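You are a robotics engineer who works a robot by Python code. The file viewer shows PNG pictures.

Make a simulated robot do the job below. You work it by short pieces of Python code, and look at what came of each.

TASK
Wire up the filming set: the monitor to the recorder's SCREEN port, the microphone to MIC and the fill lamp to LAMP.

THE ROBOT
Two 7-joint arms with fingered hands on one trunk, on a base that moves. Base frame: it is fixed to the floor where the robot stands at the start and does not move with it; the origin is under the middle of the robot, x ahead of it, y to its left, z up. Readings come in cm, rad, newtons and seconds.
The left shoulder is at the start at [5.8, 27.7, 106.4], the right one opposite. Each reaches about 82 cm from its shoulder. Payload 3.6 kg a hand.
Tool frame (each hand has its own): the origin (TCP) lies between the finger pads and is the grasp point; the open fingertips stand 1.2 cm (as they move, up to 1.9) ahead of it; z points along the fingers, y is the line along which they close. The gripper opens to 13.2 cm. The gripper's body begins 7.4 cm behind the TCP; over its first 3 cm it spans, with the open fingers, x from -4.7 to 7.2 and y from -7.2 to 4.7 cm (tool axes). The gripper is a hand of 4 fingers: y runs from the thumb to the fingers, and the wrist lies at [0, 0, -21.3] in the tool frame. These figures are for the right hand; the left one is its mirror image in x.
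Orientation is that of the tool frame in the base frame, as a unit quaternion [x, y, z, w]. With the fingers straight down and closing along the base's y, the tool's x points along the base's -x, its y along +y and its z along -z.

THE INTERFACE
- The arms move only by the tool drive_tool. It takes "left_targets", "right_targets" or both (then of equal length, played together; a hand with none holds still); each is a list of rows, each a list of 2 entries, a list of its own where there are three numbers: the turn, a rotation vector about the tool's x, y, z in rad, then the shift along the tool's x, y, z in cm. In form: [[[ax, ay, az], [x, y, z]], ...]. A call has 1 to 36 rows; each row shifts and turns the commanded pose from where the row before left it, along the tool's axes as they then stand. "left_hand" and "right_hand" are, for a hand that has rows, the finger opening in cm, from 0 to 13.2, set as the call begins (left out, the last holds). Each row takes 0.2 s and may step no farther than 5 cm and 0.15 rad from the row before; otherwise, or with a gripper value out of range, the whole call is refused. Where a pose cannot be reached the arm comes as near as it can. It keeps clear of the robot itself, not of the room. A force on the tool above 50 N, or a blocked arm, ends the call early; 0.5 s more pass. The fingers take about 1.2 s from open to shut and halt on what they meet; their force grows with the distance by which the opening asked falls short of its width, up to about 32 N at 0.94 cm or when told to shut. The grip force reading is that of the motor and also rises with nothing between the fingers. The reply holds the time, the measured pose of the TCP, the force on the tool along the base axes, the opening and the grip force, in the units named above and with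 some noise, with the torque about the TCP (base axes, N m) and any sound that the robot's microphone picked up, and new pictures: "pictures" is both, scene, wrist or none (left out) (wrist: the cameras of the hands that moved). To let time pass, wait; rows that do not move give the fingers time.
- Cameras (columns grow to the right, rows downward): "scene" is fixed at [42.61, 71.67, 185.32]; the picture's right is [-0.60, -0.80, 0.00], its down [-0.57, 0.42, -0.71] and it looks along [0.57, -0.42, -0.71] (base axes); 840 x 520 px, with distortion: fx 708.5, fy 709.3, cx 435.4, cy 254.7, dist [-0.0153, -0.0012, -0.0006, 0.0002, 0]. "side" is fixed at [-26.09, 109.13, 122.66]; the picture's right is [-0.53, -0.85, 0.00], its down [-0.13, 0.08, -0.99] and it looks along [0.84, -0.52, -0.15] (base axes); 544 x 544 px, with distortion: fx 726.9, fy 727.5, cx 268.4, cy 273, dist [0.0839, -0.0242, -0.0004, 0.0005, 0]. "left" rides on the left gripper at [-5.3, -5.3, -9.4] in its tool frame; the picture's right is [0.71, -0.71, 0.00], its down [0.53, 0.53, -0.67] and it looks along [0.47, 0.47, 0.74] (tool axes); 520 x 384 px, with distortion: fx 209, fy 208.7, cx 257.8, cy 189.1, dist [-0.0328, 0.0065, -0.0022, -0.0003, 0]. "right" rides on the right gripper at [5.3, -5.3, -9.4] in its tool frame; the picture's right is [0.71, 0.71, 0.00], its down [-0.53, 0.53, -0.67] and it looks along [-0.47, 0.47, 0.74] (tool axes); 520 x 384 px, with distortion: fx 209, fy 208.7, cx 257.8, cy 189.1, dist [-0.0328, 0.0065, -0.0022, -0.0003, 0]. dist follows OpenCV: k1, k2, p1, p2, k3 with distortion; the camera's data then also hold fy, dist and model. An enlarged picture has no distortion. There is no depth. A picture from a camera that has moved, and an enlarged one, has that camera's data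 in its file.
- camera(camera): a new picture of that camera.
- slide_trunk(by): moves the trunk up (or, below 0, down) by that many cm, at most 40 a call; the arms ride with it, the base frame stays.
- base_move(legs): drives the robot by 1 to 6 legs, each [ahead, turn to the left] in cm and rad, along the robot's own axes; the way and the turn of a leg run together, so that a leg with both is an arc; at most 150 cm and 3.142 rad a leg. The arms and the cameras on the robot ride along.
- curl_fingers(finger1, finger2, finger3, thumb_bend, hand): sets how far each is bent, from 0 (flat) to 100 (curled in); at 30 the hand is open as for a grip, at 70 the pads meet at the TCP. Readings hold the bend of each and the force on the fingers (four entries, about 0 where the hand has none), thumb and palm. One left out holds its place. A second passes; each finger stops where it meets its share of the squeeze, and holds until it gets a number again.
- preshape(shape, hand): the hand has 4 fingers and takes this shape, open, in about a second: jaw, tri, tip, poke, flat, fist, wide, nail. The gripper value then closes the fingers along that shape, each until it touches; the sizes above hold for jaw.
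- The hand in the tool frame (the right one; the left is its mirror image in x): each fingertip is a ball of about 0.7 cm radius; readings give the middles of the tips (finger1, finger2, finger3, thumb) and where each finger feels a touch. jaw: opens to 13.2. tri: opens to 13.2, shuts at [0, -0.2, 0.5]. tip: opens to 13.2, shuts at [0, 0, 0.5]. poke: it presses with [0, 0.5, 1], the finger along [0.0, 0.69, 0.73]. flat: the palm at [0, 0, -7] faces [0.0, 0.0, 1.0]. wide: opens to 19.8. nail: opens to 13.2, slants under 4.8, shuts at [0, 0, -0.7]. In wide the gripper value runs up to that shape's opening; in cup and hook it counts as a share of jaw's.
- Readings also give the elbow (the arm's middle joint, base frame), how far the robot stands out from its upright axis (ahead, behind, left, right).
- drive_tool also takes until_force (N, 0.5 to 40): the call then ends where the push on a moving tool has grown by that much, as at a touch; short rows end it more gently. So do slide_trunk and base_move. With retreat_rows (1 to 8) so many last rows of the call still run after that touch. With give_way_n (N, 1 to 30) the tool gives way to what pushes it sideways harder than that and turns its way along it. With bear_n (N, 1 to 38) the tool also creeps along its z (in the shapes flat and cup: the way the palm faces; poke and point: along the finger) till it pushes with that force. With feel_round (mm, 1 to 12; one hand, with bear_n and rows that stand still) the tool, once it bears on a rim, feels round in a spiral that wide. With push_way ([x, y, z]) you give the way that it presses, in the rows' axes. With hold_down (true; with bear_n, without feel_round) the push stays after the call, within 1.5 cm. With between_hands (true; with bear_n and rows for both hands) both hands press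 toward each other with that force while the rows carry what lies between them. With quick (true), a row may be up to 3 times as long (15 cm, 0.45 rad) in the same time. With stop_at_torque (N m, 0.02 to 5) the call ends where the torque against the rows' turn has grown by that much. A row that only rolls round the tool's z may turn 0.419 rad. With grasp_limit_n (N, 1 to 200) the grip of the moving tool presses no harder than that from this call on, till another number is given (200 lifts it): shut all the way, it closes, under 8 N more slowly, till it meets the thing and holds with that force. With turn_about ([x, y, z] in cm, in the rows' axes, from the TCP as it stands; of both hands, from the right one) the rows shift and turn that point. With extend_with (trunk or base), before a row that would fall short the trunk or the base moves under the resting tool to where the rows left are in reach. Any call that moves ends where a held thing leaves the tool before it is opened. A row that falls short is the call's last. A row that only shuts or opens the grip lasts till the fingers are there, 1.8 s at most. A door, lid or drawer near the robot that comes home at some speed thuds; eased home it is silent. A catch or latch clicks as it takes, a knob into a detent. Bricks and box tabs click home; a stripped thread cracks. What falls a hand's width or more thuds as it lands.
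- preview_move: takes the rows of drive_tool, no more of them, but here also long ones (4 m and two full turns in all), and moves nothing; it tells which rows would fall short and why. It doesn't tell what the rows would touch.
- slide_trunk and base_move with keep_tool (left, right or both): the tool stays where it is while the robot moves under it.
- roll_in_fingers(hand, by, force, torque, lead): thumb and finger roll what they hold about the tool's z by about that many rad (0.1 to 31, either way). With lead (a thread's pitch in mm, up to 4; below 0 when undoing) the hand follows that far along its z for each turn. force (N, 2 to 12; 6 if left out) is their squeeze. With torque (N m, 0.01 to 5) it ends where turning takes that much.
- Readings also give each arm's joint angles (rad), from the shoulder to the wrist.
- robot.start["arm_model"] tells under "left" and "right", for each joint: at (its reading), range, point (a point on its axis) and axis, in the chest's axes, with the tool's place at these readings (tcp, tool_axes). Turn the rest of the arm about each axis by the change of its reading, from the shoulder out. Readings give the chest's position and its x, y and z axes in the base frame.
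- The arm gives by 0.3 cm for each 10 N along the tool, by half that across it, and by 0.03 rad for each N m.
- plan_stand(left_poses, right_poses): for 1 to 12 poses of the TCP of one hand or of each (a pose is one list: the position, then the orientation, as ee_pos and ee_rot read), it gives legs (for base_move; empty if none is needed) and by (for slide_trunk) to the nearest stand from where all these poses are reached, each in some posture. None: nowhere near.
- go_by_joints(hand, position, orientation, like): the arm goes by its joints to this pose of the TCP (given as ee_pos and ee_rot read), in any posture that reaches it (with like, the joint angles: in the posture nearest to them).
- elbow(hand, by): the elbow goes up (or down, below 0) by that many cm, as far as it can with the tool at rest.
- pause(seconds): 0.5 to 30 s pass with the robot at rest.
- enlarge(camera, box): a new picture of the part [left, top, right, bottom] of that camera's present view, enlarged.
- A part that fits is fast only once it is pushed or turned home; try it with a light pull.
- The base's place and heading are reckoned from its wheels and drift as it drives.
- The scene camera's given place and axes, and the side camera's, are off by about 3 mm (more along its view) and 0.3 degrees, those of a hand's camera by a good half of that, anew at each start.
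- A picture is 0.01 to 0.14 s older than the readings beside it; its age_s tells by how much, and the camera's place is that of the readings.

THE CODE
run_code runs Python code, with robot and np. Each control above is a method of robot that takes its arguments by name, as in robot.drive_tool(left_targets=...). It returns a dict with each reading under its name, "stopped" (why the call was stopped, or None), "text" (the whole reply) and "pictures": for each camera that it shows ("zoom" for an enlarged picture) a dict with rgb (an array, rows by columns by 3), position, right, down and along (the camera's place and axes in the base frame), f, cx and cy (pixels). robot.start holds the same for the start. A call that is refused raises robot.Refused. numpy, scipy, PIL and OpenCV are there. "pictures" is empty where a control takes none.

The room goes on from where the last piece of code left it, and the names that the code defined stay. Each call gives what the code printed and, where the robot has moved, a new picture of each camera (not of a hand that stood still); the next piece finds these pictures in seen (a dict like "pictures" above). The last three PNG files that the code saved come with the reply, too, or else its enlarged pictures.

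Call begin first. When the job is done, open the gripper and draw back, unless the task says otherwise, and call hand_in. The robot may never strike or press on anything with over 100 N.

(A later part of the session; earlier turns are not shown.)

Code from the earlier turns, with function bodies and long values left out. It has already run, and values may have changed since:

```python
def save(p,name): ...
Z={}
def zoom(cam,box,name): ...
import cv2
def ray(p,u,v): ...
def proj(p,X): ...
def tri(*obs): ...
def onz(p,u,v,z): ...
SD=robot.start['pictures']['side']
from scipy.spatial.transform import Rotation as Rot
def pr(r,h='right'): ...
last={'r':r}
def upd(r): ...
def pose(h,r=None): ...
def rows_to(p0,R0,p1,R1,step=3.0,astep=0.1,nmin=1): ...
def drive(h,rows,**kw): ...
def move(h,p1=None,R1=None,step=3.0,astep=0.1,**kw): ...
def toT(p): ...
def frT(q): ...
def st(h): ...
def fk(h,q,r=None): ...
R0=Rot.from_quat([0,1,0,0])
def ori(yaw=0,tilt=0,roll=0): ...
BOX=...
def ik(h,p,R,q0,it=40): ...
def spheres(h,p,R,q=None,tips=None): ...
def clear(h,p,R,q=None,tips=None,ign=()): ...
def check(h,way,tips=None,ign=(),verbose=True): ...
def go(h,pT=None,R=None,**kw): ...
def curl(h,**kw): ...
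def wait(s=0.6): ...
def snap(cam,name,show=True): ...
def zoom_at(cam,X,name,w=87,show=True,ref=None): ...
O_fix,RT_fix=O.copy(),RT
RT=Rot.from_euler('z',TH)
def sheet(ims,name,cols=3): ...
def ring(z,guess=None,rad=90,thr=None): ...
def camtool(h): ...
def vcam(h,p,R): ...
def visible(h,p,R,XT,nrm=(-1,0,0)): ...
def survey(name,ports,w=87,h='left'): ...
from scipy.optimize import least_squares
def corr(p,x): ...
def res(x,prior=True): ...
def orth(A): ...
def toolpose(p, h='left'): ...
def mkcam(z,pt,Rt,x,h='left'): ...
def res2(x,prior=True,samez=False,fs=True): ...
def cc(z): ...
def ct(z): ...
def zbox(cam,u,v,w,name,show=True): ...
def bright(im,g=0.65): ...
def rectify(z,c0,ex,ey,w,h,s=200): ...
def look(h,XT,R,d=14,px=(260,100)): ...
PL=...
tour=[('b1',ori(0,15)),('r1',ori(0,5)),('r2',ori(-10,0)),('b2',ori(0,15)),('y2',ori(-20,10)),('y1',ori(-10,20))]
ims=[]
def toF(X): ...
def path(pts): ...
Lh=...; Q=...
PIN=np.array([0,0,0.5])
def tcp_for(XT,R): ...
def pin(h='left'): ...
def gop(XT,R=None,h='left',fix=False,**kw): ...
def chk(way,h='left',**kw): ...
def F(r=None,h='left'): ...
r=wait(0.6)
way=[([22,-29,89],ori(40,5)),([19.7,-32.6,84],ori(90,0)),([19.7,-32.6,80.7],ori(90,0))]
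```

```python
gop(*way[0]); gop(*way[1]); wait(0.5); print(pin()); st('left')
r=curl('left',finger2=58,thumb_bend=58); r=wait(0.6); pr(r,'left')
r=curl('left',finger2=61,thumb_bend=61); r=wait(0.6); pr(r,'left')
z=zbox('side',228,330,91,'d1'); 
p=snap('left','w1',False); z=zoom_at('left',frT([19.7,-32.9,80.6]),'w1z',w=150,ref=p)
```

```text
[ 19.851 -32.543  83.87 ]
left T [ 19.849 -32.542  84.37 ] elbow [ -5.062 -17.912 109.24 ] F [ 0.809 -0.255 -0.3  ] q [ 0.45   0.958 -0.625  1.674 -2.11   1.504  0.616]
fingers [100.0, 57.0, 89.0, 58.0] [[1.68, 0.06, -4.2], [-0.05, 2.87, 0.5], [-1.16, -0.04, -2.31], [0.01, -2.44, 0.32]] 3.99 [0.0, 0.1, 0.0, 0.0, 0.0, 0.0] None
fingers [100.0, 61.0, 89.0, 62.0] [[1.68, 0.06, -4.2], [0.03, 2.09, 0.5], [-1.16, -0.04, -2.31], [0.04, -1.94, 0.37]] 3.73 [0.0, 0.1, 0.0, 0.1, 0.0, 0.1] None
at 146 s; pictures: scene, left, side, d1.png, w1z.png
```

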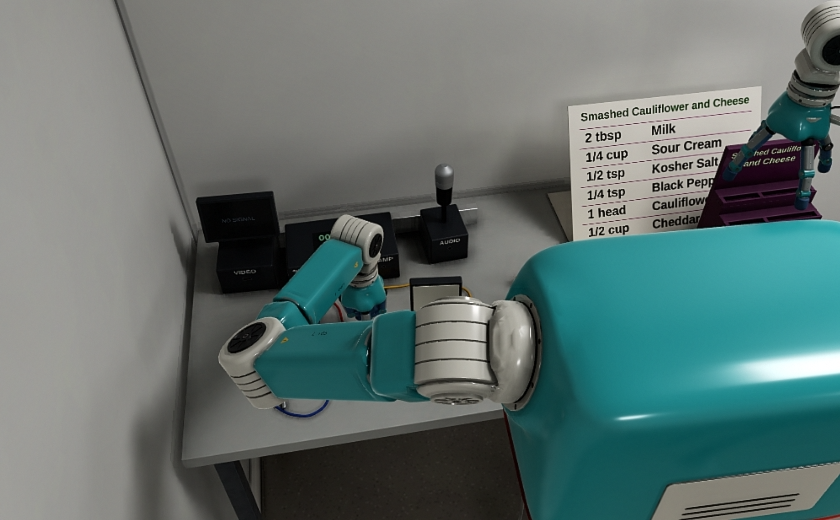

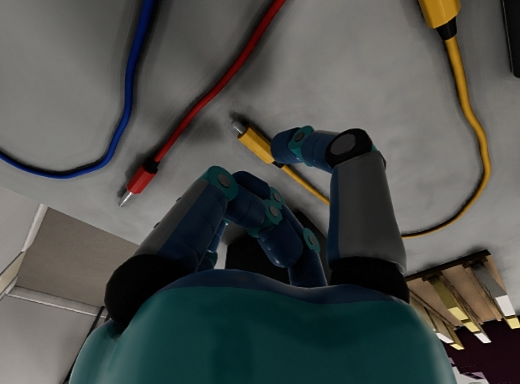

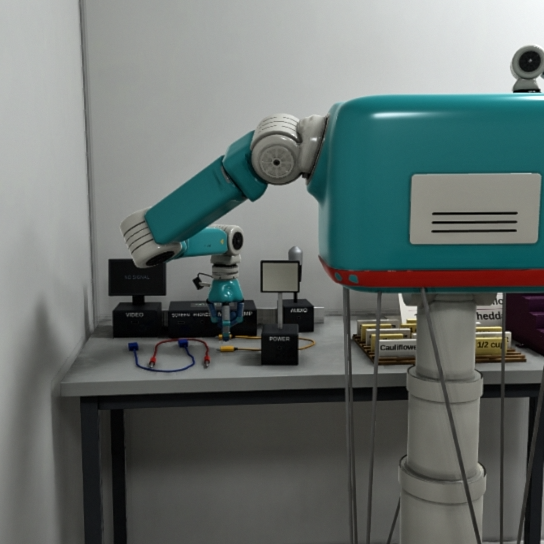

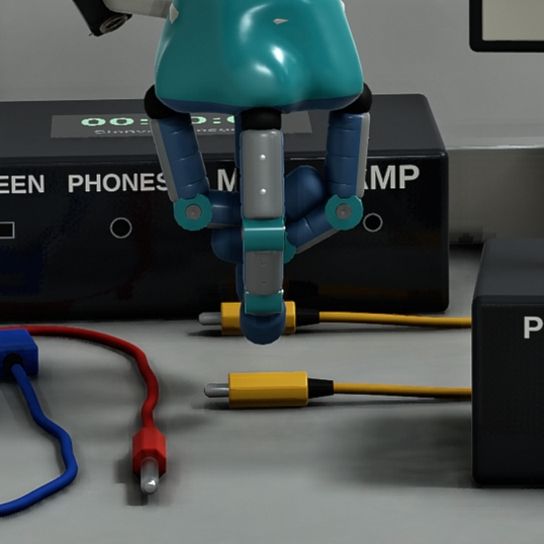

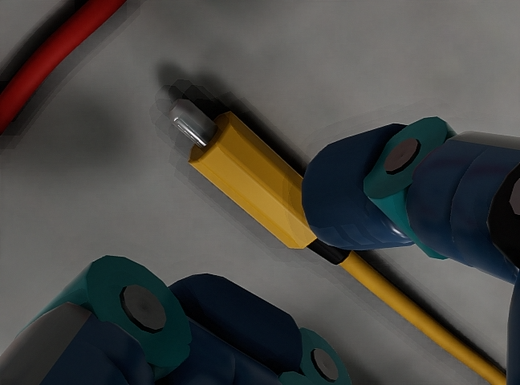

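```python
def line(dT,step,h='left',**kw):
    # straight shift (table frame) of the commanded pose, in short rows
    p,R=pose(h); d=RT.apply(np.array(dT,float)); n=max(1,int(np.ceil(np.linalg.norm(d)/step-1e-6)))
    rows=[[[0,0,0],list(map(float,R.inv().apply(d/n)))]]*n
    return drive(h,rows,**kw)
gop([19.7,-32.8,81.3],ori(90,0),step=1.0); wait(0.5); print(pin(),F())
r=line([0,0,-1.0],0.04,until_force=2.0); print(pin(),F()); print(r['text'][:900])
```

```text
[ 19.566 -32.904  81.26 ] [-0.069 -0.171 -0.05 ]
STOPPED: stopped in row 19 (left hand): the force on the tool changed by as much as was asked; the commanded pose now lies on the row's line, as far along as the tool got
[ 19.629 -32.939  80.84 ] [0.131 0.181 2.6  ]
t: 151.3
left_ee_pos: [116.08, 30.12, 81.34]
left_ee_rot: [-0.521, 0.854, -0.001, 0.001]
left_contact_force: [0.2, 0.1, 2.6]
left_ft_torque: [0.04, 0.1, 0.03]
left_grip_width: 3.73
left_grasp_force: 1.3
left_shape: fingers
left_bend: [100.0, 61.0, 89.0, 62.0]
left_finger forces: [0.1, 3.6, 0.0, 0.0, 0.1, 0.1]
left_fingertips: [[1.68, 0.06, -4.2], [0.04, 2.17, 0.62], [-1.16, -0.04, -2.31], [0.04, -1.94, 0.37]]
left_touch: [-, [0.05, 1.98, 1.32], -, -]
left_joint angles: [0.436, 0.915, -0.66, 1.609, -2.154, 1.447, 0.604]
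left_elbow: [100.47, 54.05, 107.68]
right_ee_pos: [76.33, -18.71, 120.92]
right_ee_rot: [0.266, 0.964, 0.0, -0.001]
right_contact_force: [0.4, 0.1, -0.8]
right_ft_torque: [0.04, -0.01, -0.02]
right_grip_width: 13.1
right_grasp_force: 0.1
right_shape: jaw
right_bend: [30.0, 30.0, 30.0, 31.0]
right_finger forces: [0.0, 0.0, 0.0, 0.0, 0.0, 0.0]
right_fingertips: [[7.3, 0.02,
at 151 s; pictures: scene, left, side
```

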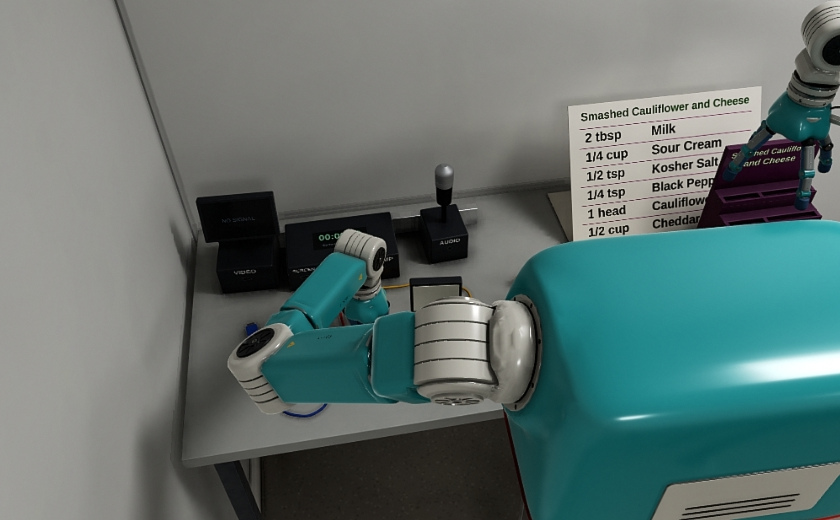

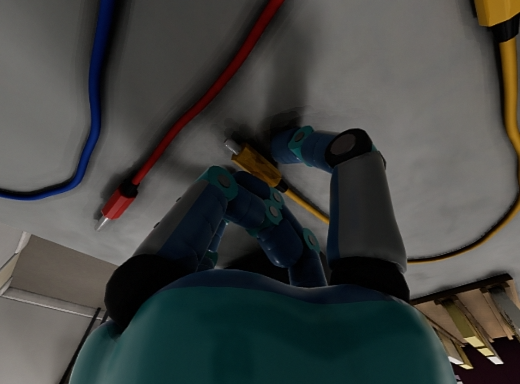

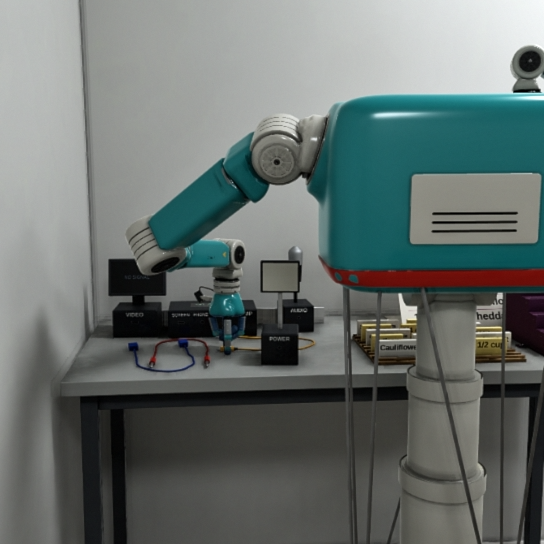

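```python
def hs(h='left'):
    r=last['r']; print('pin',pin(h),'F',F(h=h),'T',RT.inv().apply(r[h+'_ft_torque']),'bend',r[h+'_bend'],'tips',r[h+'_fingertips'][1],r[h+'_fingertips'][3],'ff',r[h+'_finger forces'],'touch',r.get(h+'_touch'))
line([0,0,0.05],0.05); hs()
curl('left',finger2=65,thumb_bend=65); hs()
curl('left',finger2=70,thumb_bend=70); hs(); wait(0.6); hs()
z=zbox('left',260,150,130,'w1z')
```

```text
pin [ 19.601 -32.886  80.84 ] F [ 0.547 -0.617 -0.6  ] T [-0.009  0.018 -0.02 ] bend [100.0, 60.0, 89.0, 62.0] tips [0.02, 2.25, 0.49] [0.04, -1.94, 0.37] ff [0.0, 0.1, 0.0, 0.1, 0.0, 0.0] touch None
pin [ 19.614 -32.868  80.83 ] F [-0.251  0.05   0.87 ] T [ 0.005 -0.009  0.02 ] bend [100.0, 63.0, 89.0, 70.0] tips [-0.02, 1.79, 0.42] [0.02, -0.69, -0.36] ff [0.0, 0.0, 0.0, 0.0, 0.1, 0.1] touch None
pin [ 19.428 -32.929  81.17 ] F [-0.81   0.277  5.18 ] T [-0.006  0.098  0.02 ] bend [100.0, 67.0, 89.0, 75.0] tips [-0.05, 0.85, 0.76] [-0.09, 0.23, -0.19] ff [0.0, 7.5, 0.0, 0.0, 0.0, 0.1] touch [None, [-0.02, 0.73, 1.22], None, None]
pin [ 19.454 -32.885  81.3  ] F [-2.059  0.338  8.24 ] T [ 0.    0.   -0.01] bend [100.0, 68.0, 89.0, 75.0] tips [0.02, 0.49, 0.79] [0.03, -0.19, -0.08] ff [0.0, 0.0, 0.0, 0.0, 11.7, 0.0] touch [None, None, None, [0.06, -0.26, 0.42]]
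at 155 s; pictures: scene, left, side, w1z.png
```

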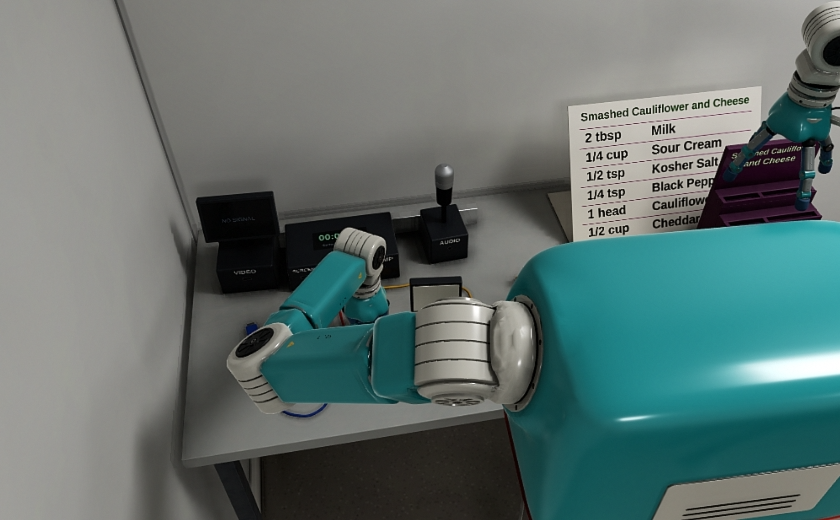

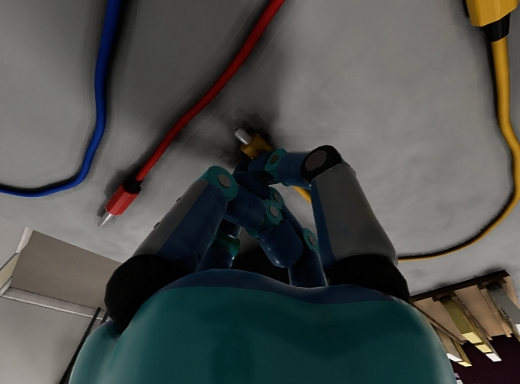

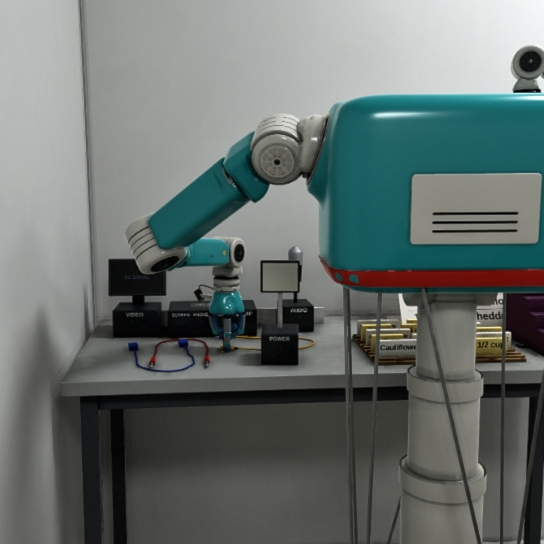

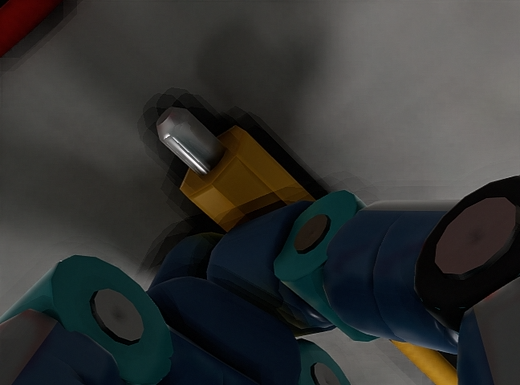

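```python
curl('left',finger2=58,thumb_bend=58); hs()
line([0,0,3],1.0); hs()
def tp(tag=''):
    r=last['r']; print(tag,r['left_bend'],r['left_fingertips'][1],r['left_fingertips'][3],r['left_finger forces'])
for b in [58,61,63,65,67,70]:
    curl('left',finger2=b,thumb_bend=b); tp(b); wait(0.5); tp('  '); wait(1.0); tp('  ')
```

```text
pin [ 19.554 -32.887  80.72 ] F [-0.688  0.195  6.39 ] T [0.022 0.    0.01 ] bend [100.0, 59.0, 89.0, 55.0] tips [0.05, 2.67, 0.37] [0.03, -2.7, 0.25] ff [0.0, 0.0, 0.0, 0.0, 0.1, 0.1] touch None
pin [ 19.577 -33.034  83.74 ] F [ 0.323 -0.621  0.3  ] T [0.018 0.009 0.   ] bend [100.0, 57.0, 89.0, 58.0] tips [0.04, 2.92, 0.53] [-0.05, -2.53, 0.32] ff [0.0, 0.0, 0.0, 0.1, 0.0, 0.0] touch None
58 [100.0, 57.0, 89.0, 58.0] [0.04, 2.92, 0.53] [-0.05, -2.53, 0.32] [0.0, 0.0, 0.0, 0.0, 0.0, 0.1]
   [100.0, 57.0, 89.0, 58.0] [0.04, 2.92, 0.53] [-0.05, -2.53, 0.32] [0.0, 0.0, 0.1, 0.0, 0.0, 0.1]
   [100.0, 57.0, 89.0, 58.0] [0.04, 2.92, 0.53] [-0.05, -2.53, 0.32] [0.0, 0.0, 0.1, 0.1, 0.0, 0.1]
61 [100.0, 61.0, 89.0, 62.0] [-0.04, 2.18, 0.45] [0.03, -1.9, 0.39] [0.1, 0.0, 0.1, 0.0, 0.0, 0.0]
   [100.0, 61.0, 89.0, 62.0] [-0.04, 2.18, 0.45] [0.03, -1.9, 0.39] [0.0, 0.0, 0.1, 0.0, 0.0, 0.0]
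   [100.0, 61.0, 89.0, 62.0] [-0.04, 2.18, 0.45] [0.03, -1.9, 0.39] [0.0, 0.0, 0.1, 0.0, 0.0, 0.0]
63 [100.0, 63.0, 89.0, 64.0] [0.01, 1.81, 0.52] [-0.03, -1.63, 0.34] [0.0, 0.1, 0.0, 0.1, 0.0, 0.0]
   [100.0, 63.0, 89.0, 63.0] [0.01, 1.81, 0.52] [0.06, -1.69, 0.43] [0.0, 0.1, 0.0, 0.0, 0.0, 0.1]
   [100.0, 63.0, 89.0, 63.0] [0.01, 1.81, 0.52] [0.06, -1.69, 0.43] [0.1, 0.0, 0.0, 0.0, 0.1, 0.0]
65 [100.0, 65.0, 89.0, 66.0] [-0.04, 1.45, 0.45] [-0.04, -1.39, 0.5] [0.0, 0.0, 0.0, 0.1, 0.1, 0.0]
   [100.0, 65.0, 89.0, 66.0] [-0.04, 1.45, 0.45] [-0.04, -1.39, 0.5] [0.1, 0.0, 0.1, 0.1, 0.0, 0.0]
   [100.0, 65.0, 89.0, 66.0] [-0.04, 1.45, 0.45] [-0.04, -1.39, 0.5] [0.1, 0.0, 0.0, 0.0, 0.1, 0.1]
67 [100.0, 67.0, 89.0, 70.0] [-0.1, 1.23, 0.44] [-0.06, -1.11, 0.52] [0.0, 0.0, 0.0, 0.1, 0.0, 0.0]
   [100.0, 67.0, 89.0, 70.0] [-0.1, 1.23, 0.44] [-0.06, -1.11, 0.52] [0.1, 0.0, 0.0, 0.0, 0.0, 0.0]
   [100.0, 67.0, 89.0, 70.0] [-0.1, 1.23, 0.44] [-0.06, -1.11, 0.52] [0.1, 0.1, 0.0, 0.0, 0.0, 0.0]
70 [100.0, 70.0, 89.0, 70.0] [-0.01, 0.69, 0.54] [-0.01, -0.59, 0.49] [0.0, 0.0, 0.0, 0.0, 0.0, 0.0]
   [100.0, 70.0, 89.0, 72.0] [-0.01, 0.69, 0.54] [-0.01, -0.59, 0.49] [0.0, 0.1, 0.1, 0.1, 0.0, 0.0]
   [100.0, 70.0, 89.0, 72.0] [-0.01, 0.69, 0.54] [-0.01, -0.59, 0.49] [0.1, 0.0, 0.0, 0.1, 0.0, 0.1]
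at 172 s; pictures: scene, left, side
```

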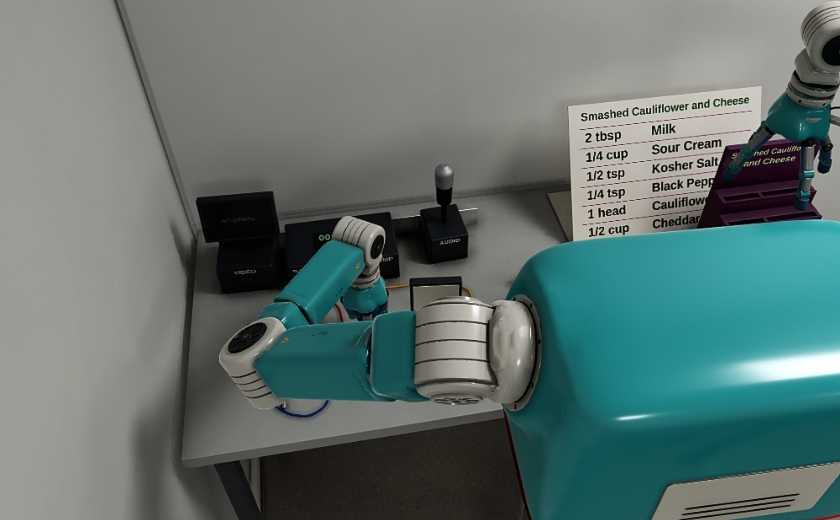

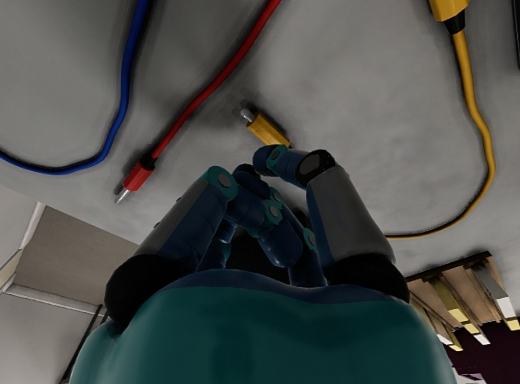

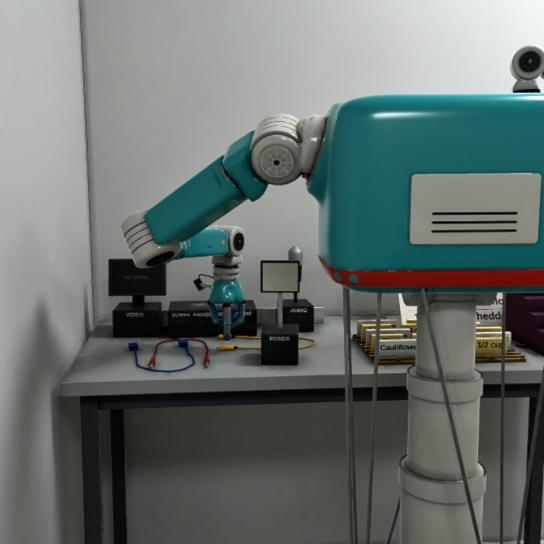

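```python
gop([21,-27,90],ori(60,0))
curl('left',finger2=30,thumb_bend=30); wait(0.5)
curl('left',finger3=30); wait(0.5); curl('left',finger1=30); r=wait(0.8); pr(r,'left')
r=curl('left',thumb_bend=100); r=wait(1.0); pr(r,'left')
r=curl('left',finger2=100); r=wait(1.0); pr(r,'left')
for b in [55,61,65,70,61]:
    curl('left',finger1=b,finger3=b); pr(last['r'],'left'); r=wait(0.5); pr(r,'left')
gop([21,-27,90],ori(0,0)); wait(0.5)
p=robot.camera(camera='side')['pictures']['side']
u,v=proj(p,RT_fix.apply([21,-27,93])+O_fix); z=zbox('side',u,v,91,'d1')
```

```text
fingers [38.0, 30.0, 30.0, 30.0] [[-5.87, 0.03, 0.75], [0.06, 7.22, 0.55], [7.22, 0.02, 0.5], [-0.02, -7.32, 0.52]] 7.97 [0.0, 0.0, 0.1, 0.0, 0.0, 0.0] None
fingers [30.0, 30.0, 30.0, 100.0] [[-7.34, 0.05, 0.4], [0.06, 7.22, 0.55], [7.22, 0.02, 0.5], [0.03, 2.35, -3.41]] 7.06 [0.0, 0.0, 0.0, 0.0, 0.1, 0.0] None
fingers [30.0, 84.0, 30.0, 100.0] [[-7.34, 0.05, 0.4], [0.02, -0.58, -1.6], [7.22, 0.02, 0.5], [0.02, 2.17, -3.58]] 7.15 [0.0, 0.1, 0.1, 0.0, 0.1, 0.0] None
fingers [54.0, 88.0, 54.0, 100.0] [[-3.36, 0.05, 0.57], [0.06, -0.71, -2.37], [3.18, 0.04, 0.59], [0.02, 2.37, -3.82]] 4.41 [0.0, 0.1, 0.0, 0.1, 0.1, 0.0] None
fingers [55.0, 88.0, 55.0, 100.0] [[-3.21, 0.02, 0.46], [0.06, -0.71, -2.37], [3.18, -0.06, 0.46], [0.02, 2.37, -3.82]] 4.34 [0.0, 0.0, 0.1, 0.1, 0.0, 0.0] None
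fingers [61.0, 87.0, 61.0, 100.0] [[-2.16, 0.0, 0.46], [0.06, -0.71, -2.37], [2.25, -0.02, 0.49], [0.02, 2.37, -3.82]] 3.86 [0.1, 0.1, 0.0, 0.1, 0.0, 0.1] None
fingers [61.0, 87.0, 61.0, 100.0] [[-2.16, 0.0, 0.46], [0.0, -0.65, -2.15], [2.25, -0.02, 0.49], [0.02, 2.33, -3.69]] 3.84 [0.0, 0.1, 0.1, 0.0, 0.2, 0.0] None
fingers [65.0, 87.0, 65.0, 100.0] [[-1.41, 0.05, 0.51], [0.0, -0.65, -2.15], [1.46, 0.01, 0.43], [0.02, 2.33, -3.69]] 3.56 [0.0, 0.0, 0.0, 0.1, 0.0, 0.0] None
fingers [65.0, 87.0, 65.0, 100.0] [[-1.41, 0.05, 0.51], [-0.04, -0.65, -2.31], [1.46, 0.01, 0.43], [0.01, 2.27, -3.84]] 3.6 [0.0, 0.0, 0.1, 0.0, 0.0, 0.1] None
fingers [70.0, 87.0, 70.0, 100.0] [[-0.68, 0.0, 0.48], [-0.03, -0.63, -2.22], [0.66, 0.06, 0.52], [0.01, 2.27, -3.84]] 3.41 [0.1, 0.1, 0.0, 0.0, 0.0, 0.0] None
fingers [70.0, 87.0, 70.0, 100.0] [[-0.68, 0.0, 0.48], [-0.03, -0.63, -2.22], [0.66, 0.06, 0.52], [0.01, 2.27, -3.84]] 3.4 [0.1, 0.0, 0.0, 0.0, 0.0, 0.1] None
fingers [61.0, 87.0, 61.0, 100.0] [[-2.09, 0.04, 0.5], [-0.03, -0.63, -2.22], [2.13, 0.09, 0.5], [0.01, 2.27, -3.84]] 3.81 [0.0, 0.1, 0.0, 0.0, 0.1, 0.1] None
fingers [61.0, 87.0, 61.0, 100.0] [[-2.09, 0.04, 0.5], [-0.03, -0.63, -2.22], [2.15, -0.04, 0.39], [0.01, 2.27, -3.84]] 3.82 [0.1, 0.0, 0.0, 0.0, 0.0, 0.0] None
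at 194 s; pictures: scene, left, side, d1.png
```

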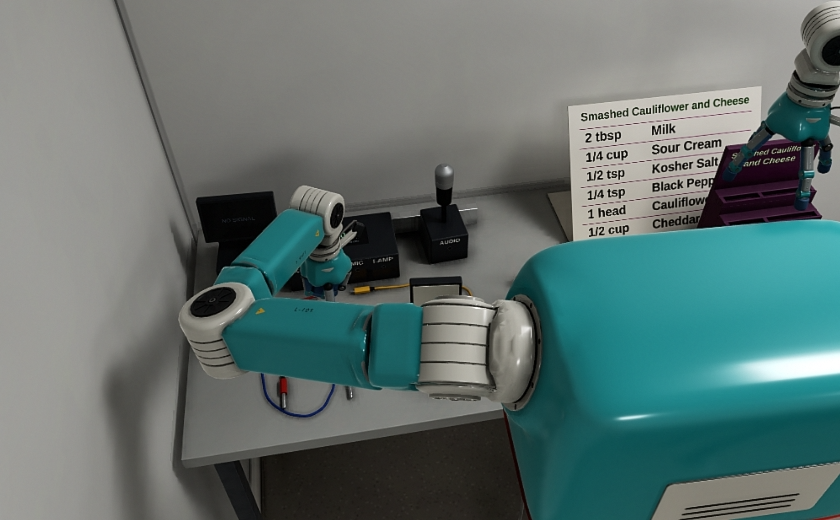

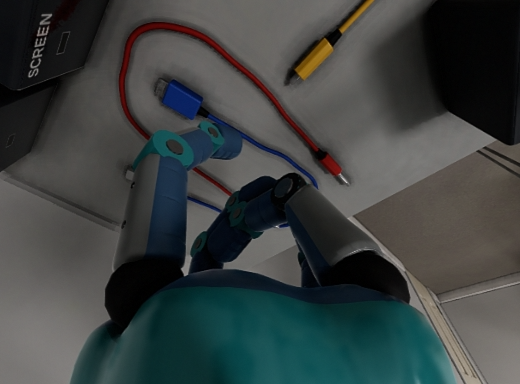

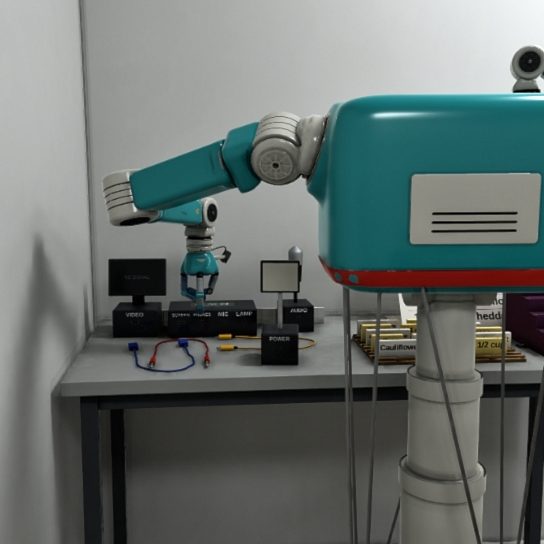

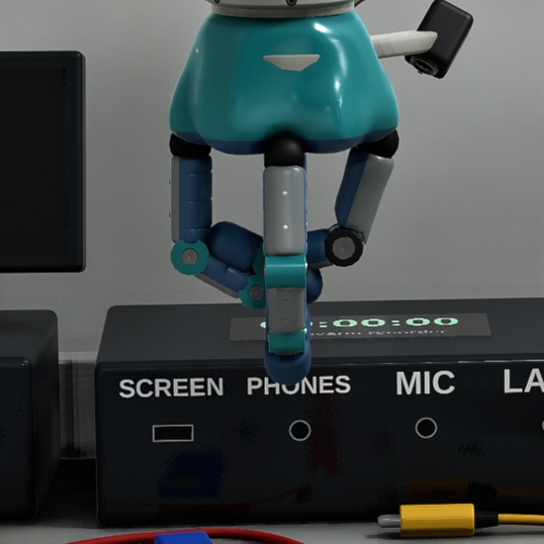

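```python
def orp(yaw=0,tilt=0,roll=0):
    # plug heading yaw; the plug points along the tool's -y; the pinch closes along the tool's x
    return RT*Rot.from_euler('z',yaw,degrees=True)*Rot.from_euler('x',roll,degrees=True)*Rot.from_euler('y',-tilt,degrees=True)*Rot.from_euler('z',90,degrees=True)*R0
DIM=dict(y=[3.0,1.2,1.2,0.06,0.95,0.275],r=[3.0,1.2,1.2,0.06,3.0,0.3175],b=[3.0,2.0,1.2,0.15,0.9,0.7])
def body(kind,dim=None):
    L,W,H,rr=(dim or DIM[kind])[:4]
    if kind=='b': cs=[(sy*(W/2-rr),sz*(H/2-rr)) for sy in(-1,1) for sz in(-1,1)]
    else:
        a=np.radians(22.5+45*np.arange(8)); R_=(W/2-rr)/np.cos(np.radians(22.5)); cs=list(zip(R_*np.cos(a),R_*np.sin(a)))
    return np.array([(sx*(L/2-rr),y,z) for sx in(-1,1) for y,z in cs]),rr
def cmask(im,kind):
    im=cv2.GaussianBlur(np.asarray(im).astype(np.float32),(0,0),0.7); R_,G,B=im[...,0],im[...,1],im[...,2]; s=R_+G+B+12
    if kind=='y': sc=((R_+G)/2-B)/s; t=0.16
    elif kind=='r': sc=(R_-(G+B)/2)/s; t=0.22
    else: sc=(B-(G+R_)/2)/s; t=0.33
    ok=sc>t
    if kind=='y': ok&=(G>0.5*R_)&(R_>30)
    if kind=='r': ok&=(G<0.5*R_)&(R_>25)
    if kind=='b': ok&=(B>30)
    return ok.astype(np.uint8)
def projm(c,X):
    d=np.atleast_2d(X)-c['position']; w=d@c['along']; return np.c_[c['cx']+c['f']*(d@c['right'])/w,c['cy']+c['f']*(d@c['down'])/w],w
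def sdist(poly,pts):
    a=poly;b=np.roll(poly,-1,0); ab=b-a; ap=pts[:,None]-a[None]; t=np.clip((ap*ab).sum(2)/((ab*ab).sum(1)+1e-9),0,1)
    d=np.linalg.norm(ap-t[...,None]*ab,axis=2).min(1); cr=ab[None,:,0]*ap[...,1]-ab[None,:,1]*ap[...,0]
    inside=(cr>=0).all(1)|(cr<=0).all(1); return np.where(inside,-d,d)
from scipy.spatial import ConvexHull
def outline_res(c,Vw,rr,pts):
    uv,w=projm(c,Vw); hull=ConvexHull(uv); return sdist(uv[hull.vertices],pts)-rr*c['f']/w.mean()
def contour(z,kind,guess):
    m=cmask(z['rgb'],kind); m=cv2.morphologyEx(m,cv2.MORPH_OPEN,np.ones((3,3),np.uint8)); m=cv2.morphologyEx(m,cv2.MORPH_CLOSE,np.ones((3,3),np.uint8))
    cs,_=cv2.findContours(m,cv2.RETR_EXTERNAL,cv2.CHAIN_APPROX_NONE); cs=[c for c in cs if cv2.contourArea(c)>150]
    c=max(cs,key=lambda c:cv2.pointPolygonTest(c,(float(guess[0]),float(guess[1])),True))[:,0,:].astype(float)
    H,W=m.shape; c=c[(c[:,0]>1)&(c[:,0]<W-2)&(c[:,1]>1)&(c[:,1]<H-2)]; return c[::2]
def Rp(yaw,pitch=0,roll=0): return Rot.from_euler('z',yaw,degrees=True)*Rot.from_euler('y',-pitch,degrees=True)*Rot.from_euler('x',roll,degrees=True)
def draw(z,c,kind,X,Rw,pts=None):
    im=np.ascontiguousarray(bright(z['rgb'],0.7)); Vb,rr=body(kind); L,W,H,_,tl,tr=DIM[kind]
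    uv,w=projm(c,X+Rw.apply(Vb)); a=np.linspace(0,2*np.pi,16); uv=(uv[:,None]+rr*c['f']/w.mean()*np.c_[np.cos(a),np.sin(a)][None]).reshape(-1,2)
    cv2.polylines(im,[np.round(uv[ConvexHull(uv).vertices]*8).astype(np.int32)],True,(0,255,0),1,cv2.LINE_AA,3)
    uv,_=projm(c,X+Rw.apply(tipverts(kind))); cv2.polylines(im,[np.round(uv[ConvexHull(uv).vertices]*8).astype(np.int32)],True,(255,0,255),1,cv2.LINE_AA,3)
    return im
def tipverts(kind):
    L,W,H,_,tl,tr=DIM[kind]; a=np.linspace(0,2*np.pi,24,endpoint=False)
    if kind=='b': return np.array([(x,sy*(0.7-k),sz*(0.225-k)) for x,k in((L/2,0),(L/2+tl-0.15,0),(L/2+tl,0.1)) for sy in(-1,1) for sz in(-1,1)])
    return np.array([(x,(tr-k)*np.cos(t),(tr-k)*np.sin(t)) for x,k in((L/2,0),(L/2+tl-0.22,0),(L/2+tl,0.13)) for t in a])
def fit_table(z,kind,g,free_dim=False,free_roll=False,zc=80.6):
    if isinstance(z,str): z=Z[z]
    c=cc(z); pts=contour(z,kind,proj(c,frT([g[0],g[1],zc])))
    def f(x):
        dim=list(DIM[kind]); ro=0
        if free_dim: dim[0]=x[3]; dim[1]=x[4]
        if free_roll: ro=x[-1]
        Vb,rr=body(kind,dim); return outline_res(c,frT([x[0],x[1],zc])+(RT*Rp(x[2],0,ro)).apply(Vb),rr,pts)+0.5
    x0=list(g)+(DIM[kind][:2] if free_dim else [])+([1.0] if free_roll else [])
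    s=least_squares(f,x0,loss='soft_l1',f_scale=8,diff_step=1e-4,x_scale='jac'); s=least_squares(f,s.x,loss='cauchy',f_scale=1.5,diff_step=1e-4,x_scale='jac')
    return s.x,np.median(np.abs(s.fun)),draw(z,c,kind,frT([s.x[0],s.x[1],zc]),RT*Rp(s.x[2],0,s.x[-1] if free_roll else 0))
ims=[]
for n,g in dict(b1=(24.4,-11.3,8),b2=(26.3,-22.8,8),r1=(10.8,-16.6,180),r2=(10.8,-28.3,180),y1=(31.3,-32.9,90),y2=(19.7,-32.9,90)).items():
    x_,e,im=fit_table('pz_'+n,n[0],g,True); print(n,x_,e); ims.append(im)
sheet(ims,'zz',3)
```

```text
b1 [ 24.377 -11.312   9.98    2.973   1.935] 0.30734391830566654
b2 [ 26.317 -22.804   9.976   2.948   1.956] 0.30421072911036307
r1 [ 10.882 -16.638 179.935   2.99    1.209] 0.27815648980974506
r2 [ 10.845 -28.268 179.925   2.961   1.219] 0.3680866125786164
y1 [ 31.338 -32.957  89.811   2.973   1.221] 0.2707803441840275
y2 [ 19.71  -32.911  89.706   2.947   1.249] 0.2078985821480912
at 194 s; pictures: zz.png
```

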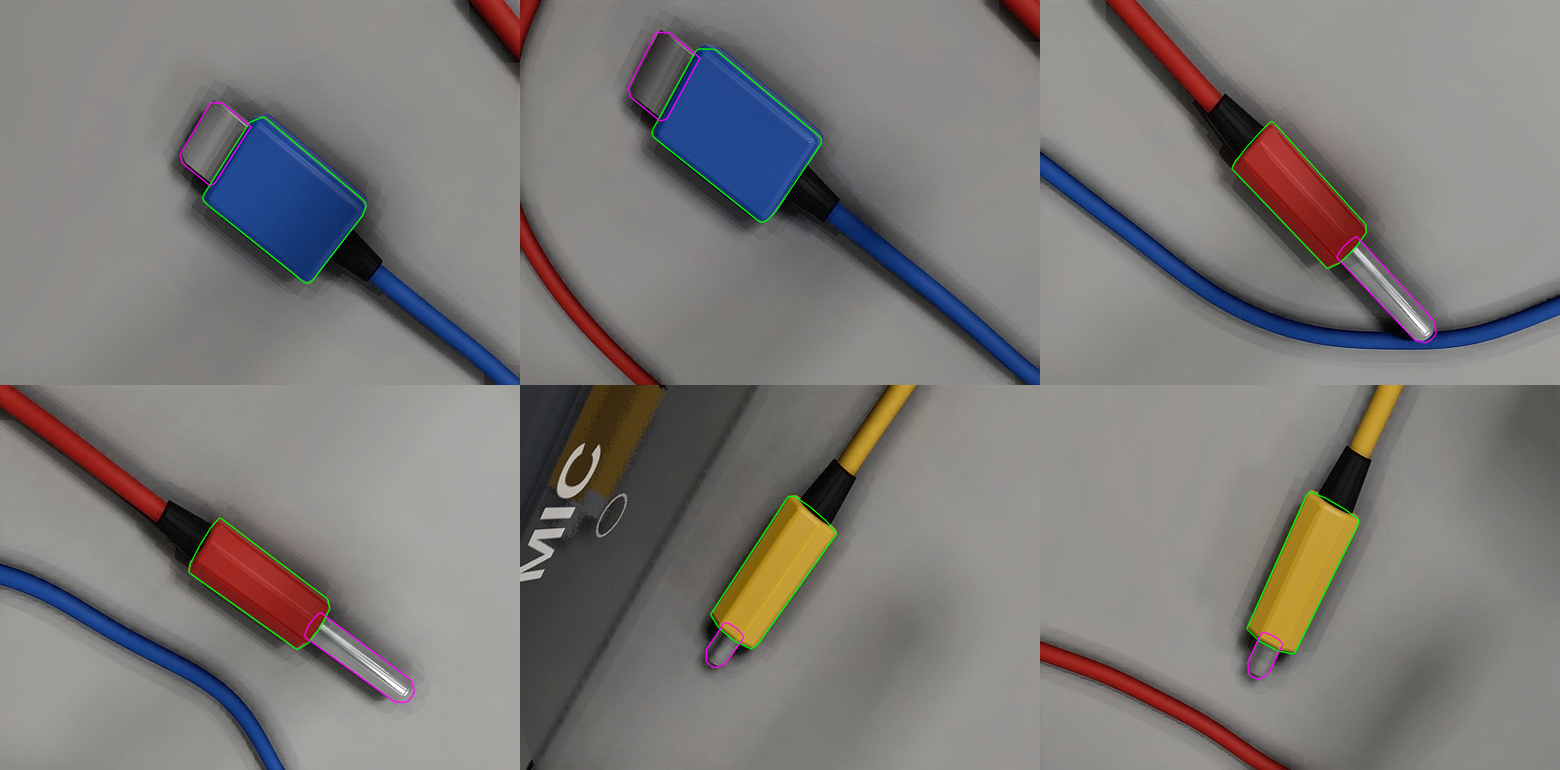

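```python
def locate(kind,g,name='loc',w=150,**kw):
    p=snap('left',name+'_f',False); z=zoom_at('left',frT([g[0],g[1],80.6]),name,w=w,show=False,ref=p)
    x_,e,im=fit_table(z,kind,g,**kw); print('plug',x_,'res',round(e,2)); return x_,im
g,im=locate('y',(20.6,-32.9,88),free_roll=True); sheet([im],'zz')
way=[([g[0],g[1],84],orp(g[2]-180)),([g[0],g[1],80.8],orp(g[2]-180)),([g[0],g[1]+0.5,84.5],orp(g[2]-180)),([13,-31,84.5],orp(-20)),([4.5,-34,84],orp(45)),([4.5,-34.3,80.8],orp(45))]
chk(way,ign=('table',))
```

```text
plug [ 20.556 -33.004  91.764  -6.171] res 0.79
[ 20.556 -33.004  84.5  ] clear (3.4, 'wrist', 'lamph') ikerr 0.0 elbow [ -3.166 -17.567 111.899] q [ 0.573  1.023 -0.815  1.639 -2.013  1.401 -0.87 ]
[ 20.556 -33.004  81.3  ] clear (2.8, 'wrist', 'lamph') ikerr 0.0 elbow [ -3.219 -18.45  110.419] q [ 0.553  0.974 -0.843  1.563 -2.053  1.343 -0.898]
[ 20.556 -32.504  85.   ] clear (4.0, 'wrist', 'lamph') ikerr 0.0 elbow [ -3.323 -17.254 112.258] q [ 0.572  1.038 -0.806  1.645 -2.001  1.405 -0.878]
[ 13. -31.  85.] clear (3.1, 'wrist', 'lamph') ikerr 0.02 elbow [-10.18  -14.336 111.066] q [ 0.275  1.11  -0.592  1.92  -2.087  1.455  0.363]
[  4.5 -34.   84.5] clear (1.8, 'kn2', 'lampb') ikerr 0.0 elbow [-17.466 -15.175 106.802] q [-0.032  0.991 -0.406  2.205 -2.287  1.602  1.57 ]
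[  4.5 -34.3  81.3] clear (1.3, 'kn2', 'lampb') ikerr 0.0 elbow [-17.812 -16.095 105.528] q [-0.038  0.945 -0.463  2.128 -2.357  1.541  1.541]
at 194 s; pictures: zz.png
```

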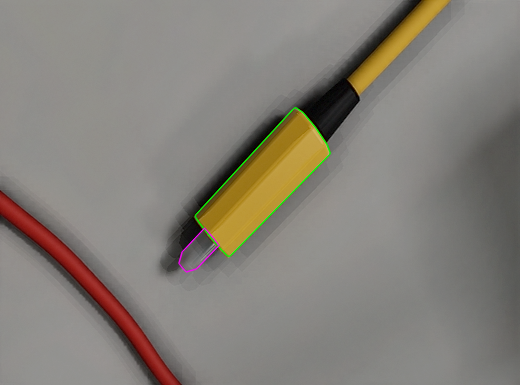

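```python
def hs(tag='',h='left'):
    r=last['r']; print(tag,'pin',pin(h),'F',np.round(F(h=h),1),'bend',r[h+'_bend'],'tips',r[h+'_fingertips'][0],r[h+'_fingertips'][2],'ff',r[h+'_finger forces'],'touch',r.get(h+'_touch'))
def close(b): curl('left',finger1=b,finger3=b); hs(b)
def upd(r):
    last['r']=r
    if r.get('stopped'): print('STOPPED:',r['stopped'][:95])
    if 'sound' in r['text'].lower() or 'heard' in r['text'].lower(): print([l for l in r['text'].split('\n') if 'sound' in l.lower() or 'heard' in l.lower()])
    return r
gop(*way[0]); gop([g[0],g[1],81.3],way[0][1],step=1.0); wait(0.5); hs()
r=line([0,0,-0.9],0.04,until_force=1.5); hs()
line([0,0,0.08],0.08); hs()
for b in [64,66,68,70]: close(b)
wait(0.6); hs()
z=zbox('left',260,160,130,'w1z')
```

```text
pin [ 20.481 -33.061  81.49 ] F [-0.3  0.1  0.4] bend [61.0, 87.0, 61.0, 100.0] tips [-2.09, 0.04, 0.5] [2.15, -0.04, 0.39] ff [0.0, 0.0, 0.0, 0.0, 0.1, 0.0] touch None
STOPPED: stopped in row 18 (left hand): the force on the tool changed by as much as was asked; the comma
 pin [ 20.367 -32.952  80.89 ] F [ 1.1 -0.6  3.3] bend [61.0, 87.0, 61.0, 100.0] tips [-2.09, 0.04, 0.5] [2.08, -0.05, 0.47] ff [1.5, 0.0, 1.2, 0.0, 0.0, 0.0] touch [[-1.99, 0.14, 1.32], None, [1.97, 0.0, 1.28], None]
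STOPPED: stopped in row 1 (left hand): the held thing left the tool; the commanded pose is now the measu
 pin [ 20.425 -32.955  80.91 ] F [-0.6  0.8 -0.8] bend [61.0, 87.0, 61.0, 100.0] tips [-2.09, 0.04, 0.5] [2.18, 0.02, 0.5] ff [0.0, 0.1, 0.1, 0.1, 0.1, 0.0] touch None
64 pin [ 20.646 -33.032  80.85 ] F [ 0.  -0.1  0.2] bend [64.0, 87.0, 65.0, 100.0] tips [-1.7, -0.02, 0.55] [1.5, 0.01, 0.51] ff [0.0, 0.1, 0.1, 0.0, 0.0, 0.1] touch None
66 pin [ 20.637 -33.037  80.85 ] F [-0.  -0.2  0.2] bend [66.0, 87.0, 66.0, 100.0] tips [-1.39, 0.06, 0.45] [1.38, 0.09, 0.45] ff [0.0, 0.0, 0.0, 0.0, 0.1, 0.1] touch None
68 pin [ 20.459 -33.107  80.92 ] F [ 0.  -0.   1.3] bend [67.0, 87.0, 67.0, 100.0] tips [-1.13, -0.02, 0.6] [1.06, 0.01, 0.64] ff [4.9, 0.1, 6.8, 0.1, 0.1, 0.0] touch [[-0.6, 0.0, 0.69], None, [0.77, 0.04, 0.91], None]
70 pin [ 20.576 -33.023  81.12 ] F [-0.9 -0.5  5.2] bend [66.0, 87.0, 66.0, 100.0] tips [-0.97, -0.03, 0.86] [0.91, 0.02, 0.85] ff [10.9, 0.0, 11.2, 0.0, 0.0, 0.0] touch [[-0.67, -0.03, 0.94], None, [0.78, 0.06, 0.88], None]
 pin [ 20.567 -33.027  81.1  ] F [-0.6 -0.1  5.4] bend [66.0, 87.0, 66.0, 100.0] tips [-0.97, -0.03, 0.86] [0.91, 0.02, 0.85] ff [11.3, 0.1, 11.0, 0.1, 0.1, 0.0] touch [[-0.67, -0.03, 0.95], None, [0.64, 0.08, 0.85], None]
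at 207 s; pictures: scene, left, side, w1z.png
```

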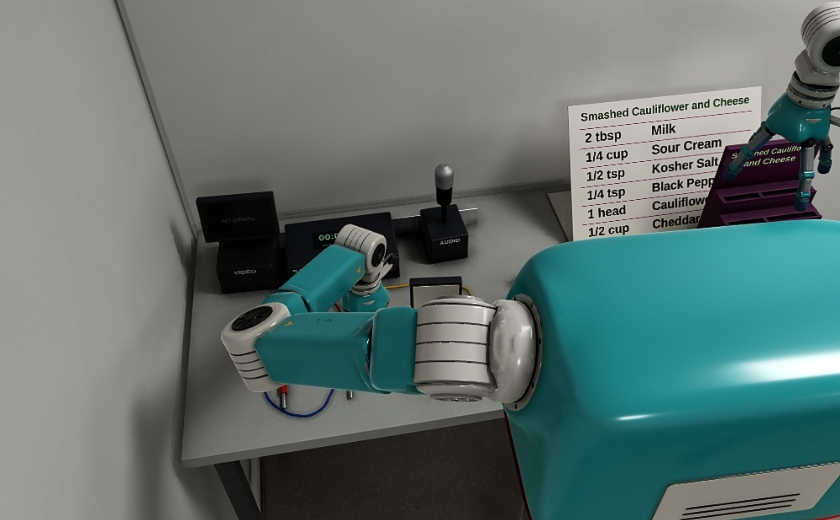

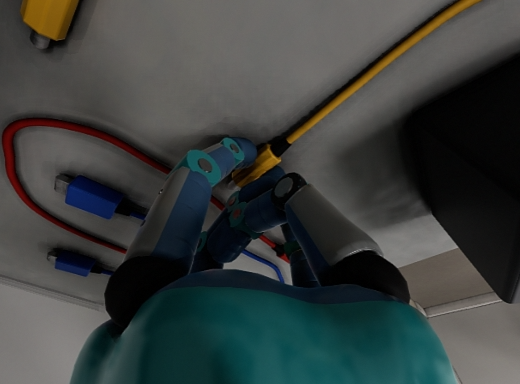

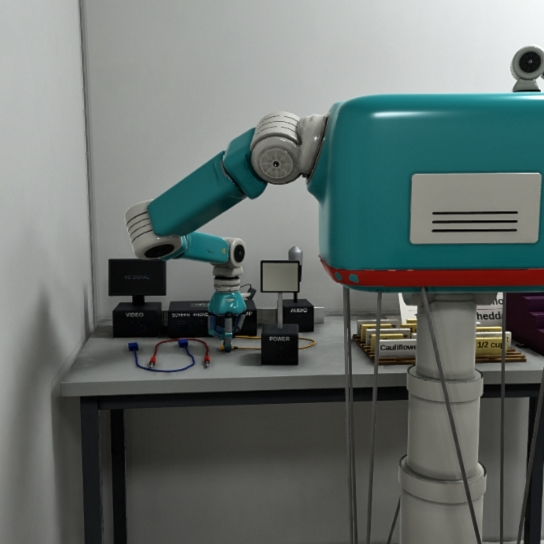

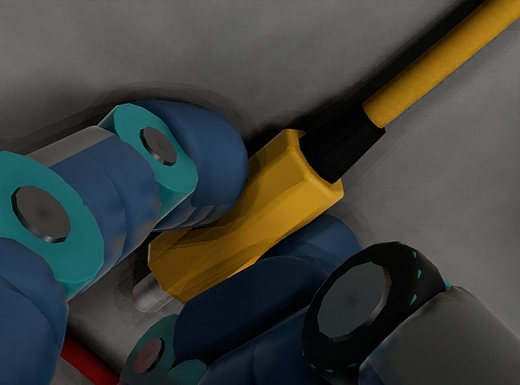

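```python
line([0,0,0.6],0.2); hs()
line([0,0.3,3.0],0.6); wait(0.5); hs()
a=zbox('left',260,160,110,'w1z',False)
u,v=proj(SD,RT_fix.apply(pin())+O_fix); b=zbox('side',u,v,70,'d1',False)
sheet([bright(a['rgb']),bright(b['rgb'])],'zz')
```

```text
pin [ 20.504 -33.105  81.42 ] F [ 0.7 -0.1 -0.6] bend [66.0, 87.0, 67.0, 100.0] tips [-1.12, 0.09, 0.75] [0.91, 0.02, 0.85] ff [8.2, 0.0, 8.2, 0.0, 0.0, 0.0] touch [[-0.75, -0.03, 0.91], None, [0.63, 0.03, 0.88], None]
 pin [ 20.353 -32.597  84.34 ] F [ 0.1 -0.5 -0.1] bend [66.0, 87.0, 67.0, 100.0] tips [-1.0, 0.01, 0.83] [0.91, 0.02, 0.85] ff [8.2, 0.1, 8.1, 0.0, 0.0, 0.0] touch [[-0.69, -0.01, 0.93], None, [0.54, -0.03, 0.88], None]
at 210 s; pictures: scene, left, side, zz.png
```

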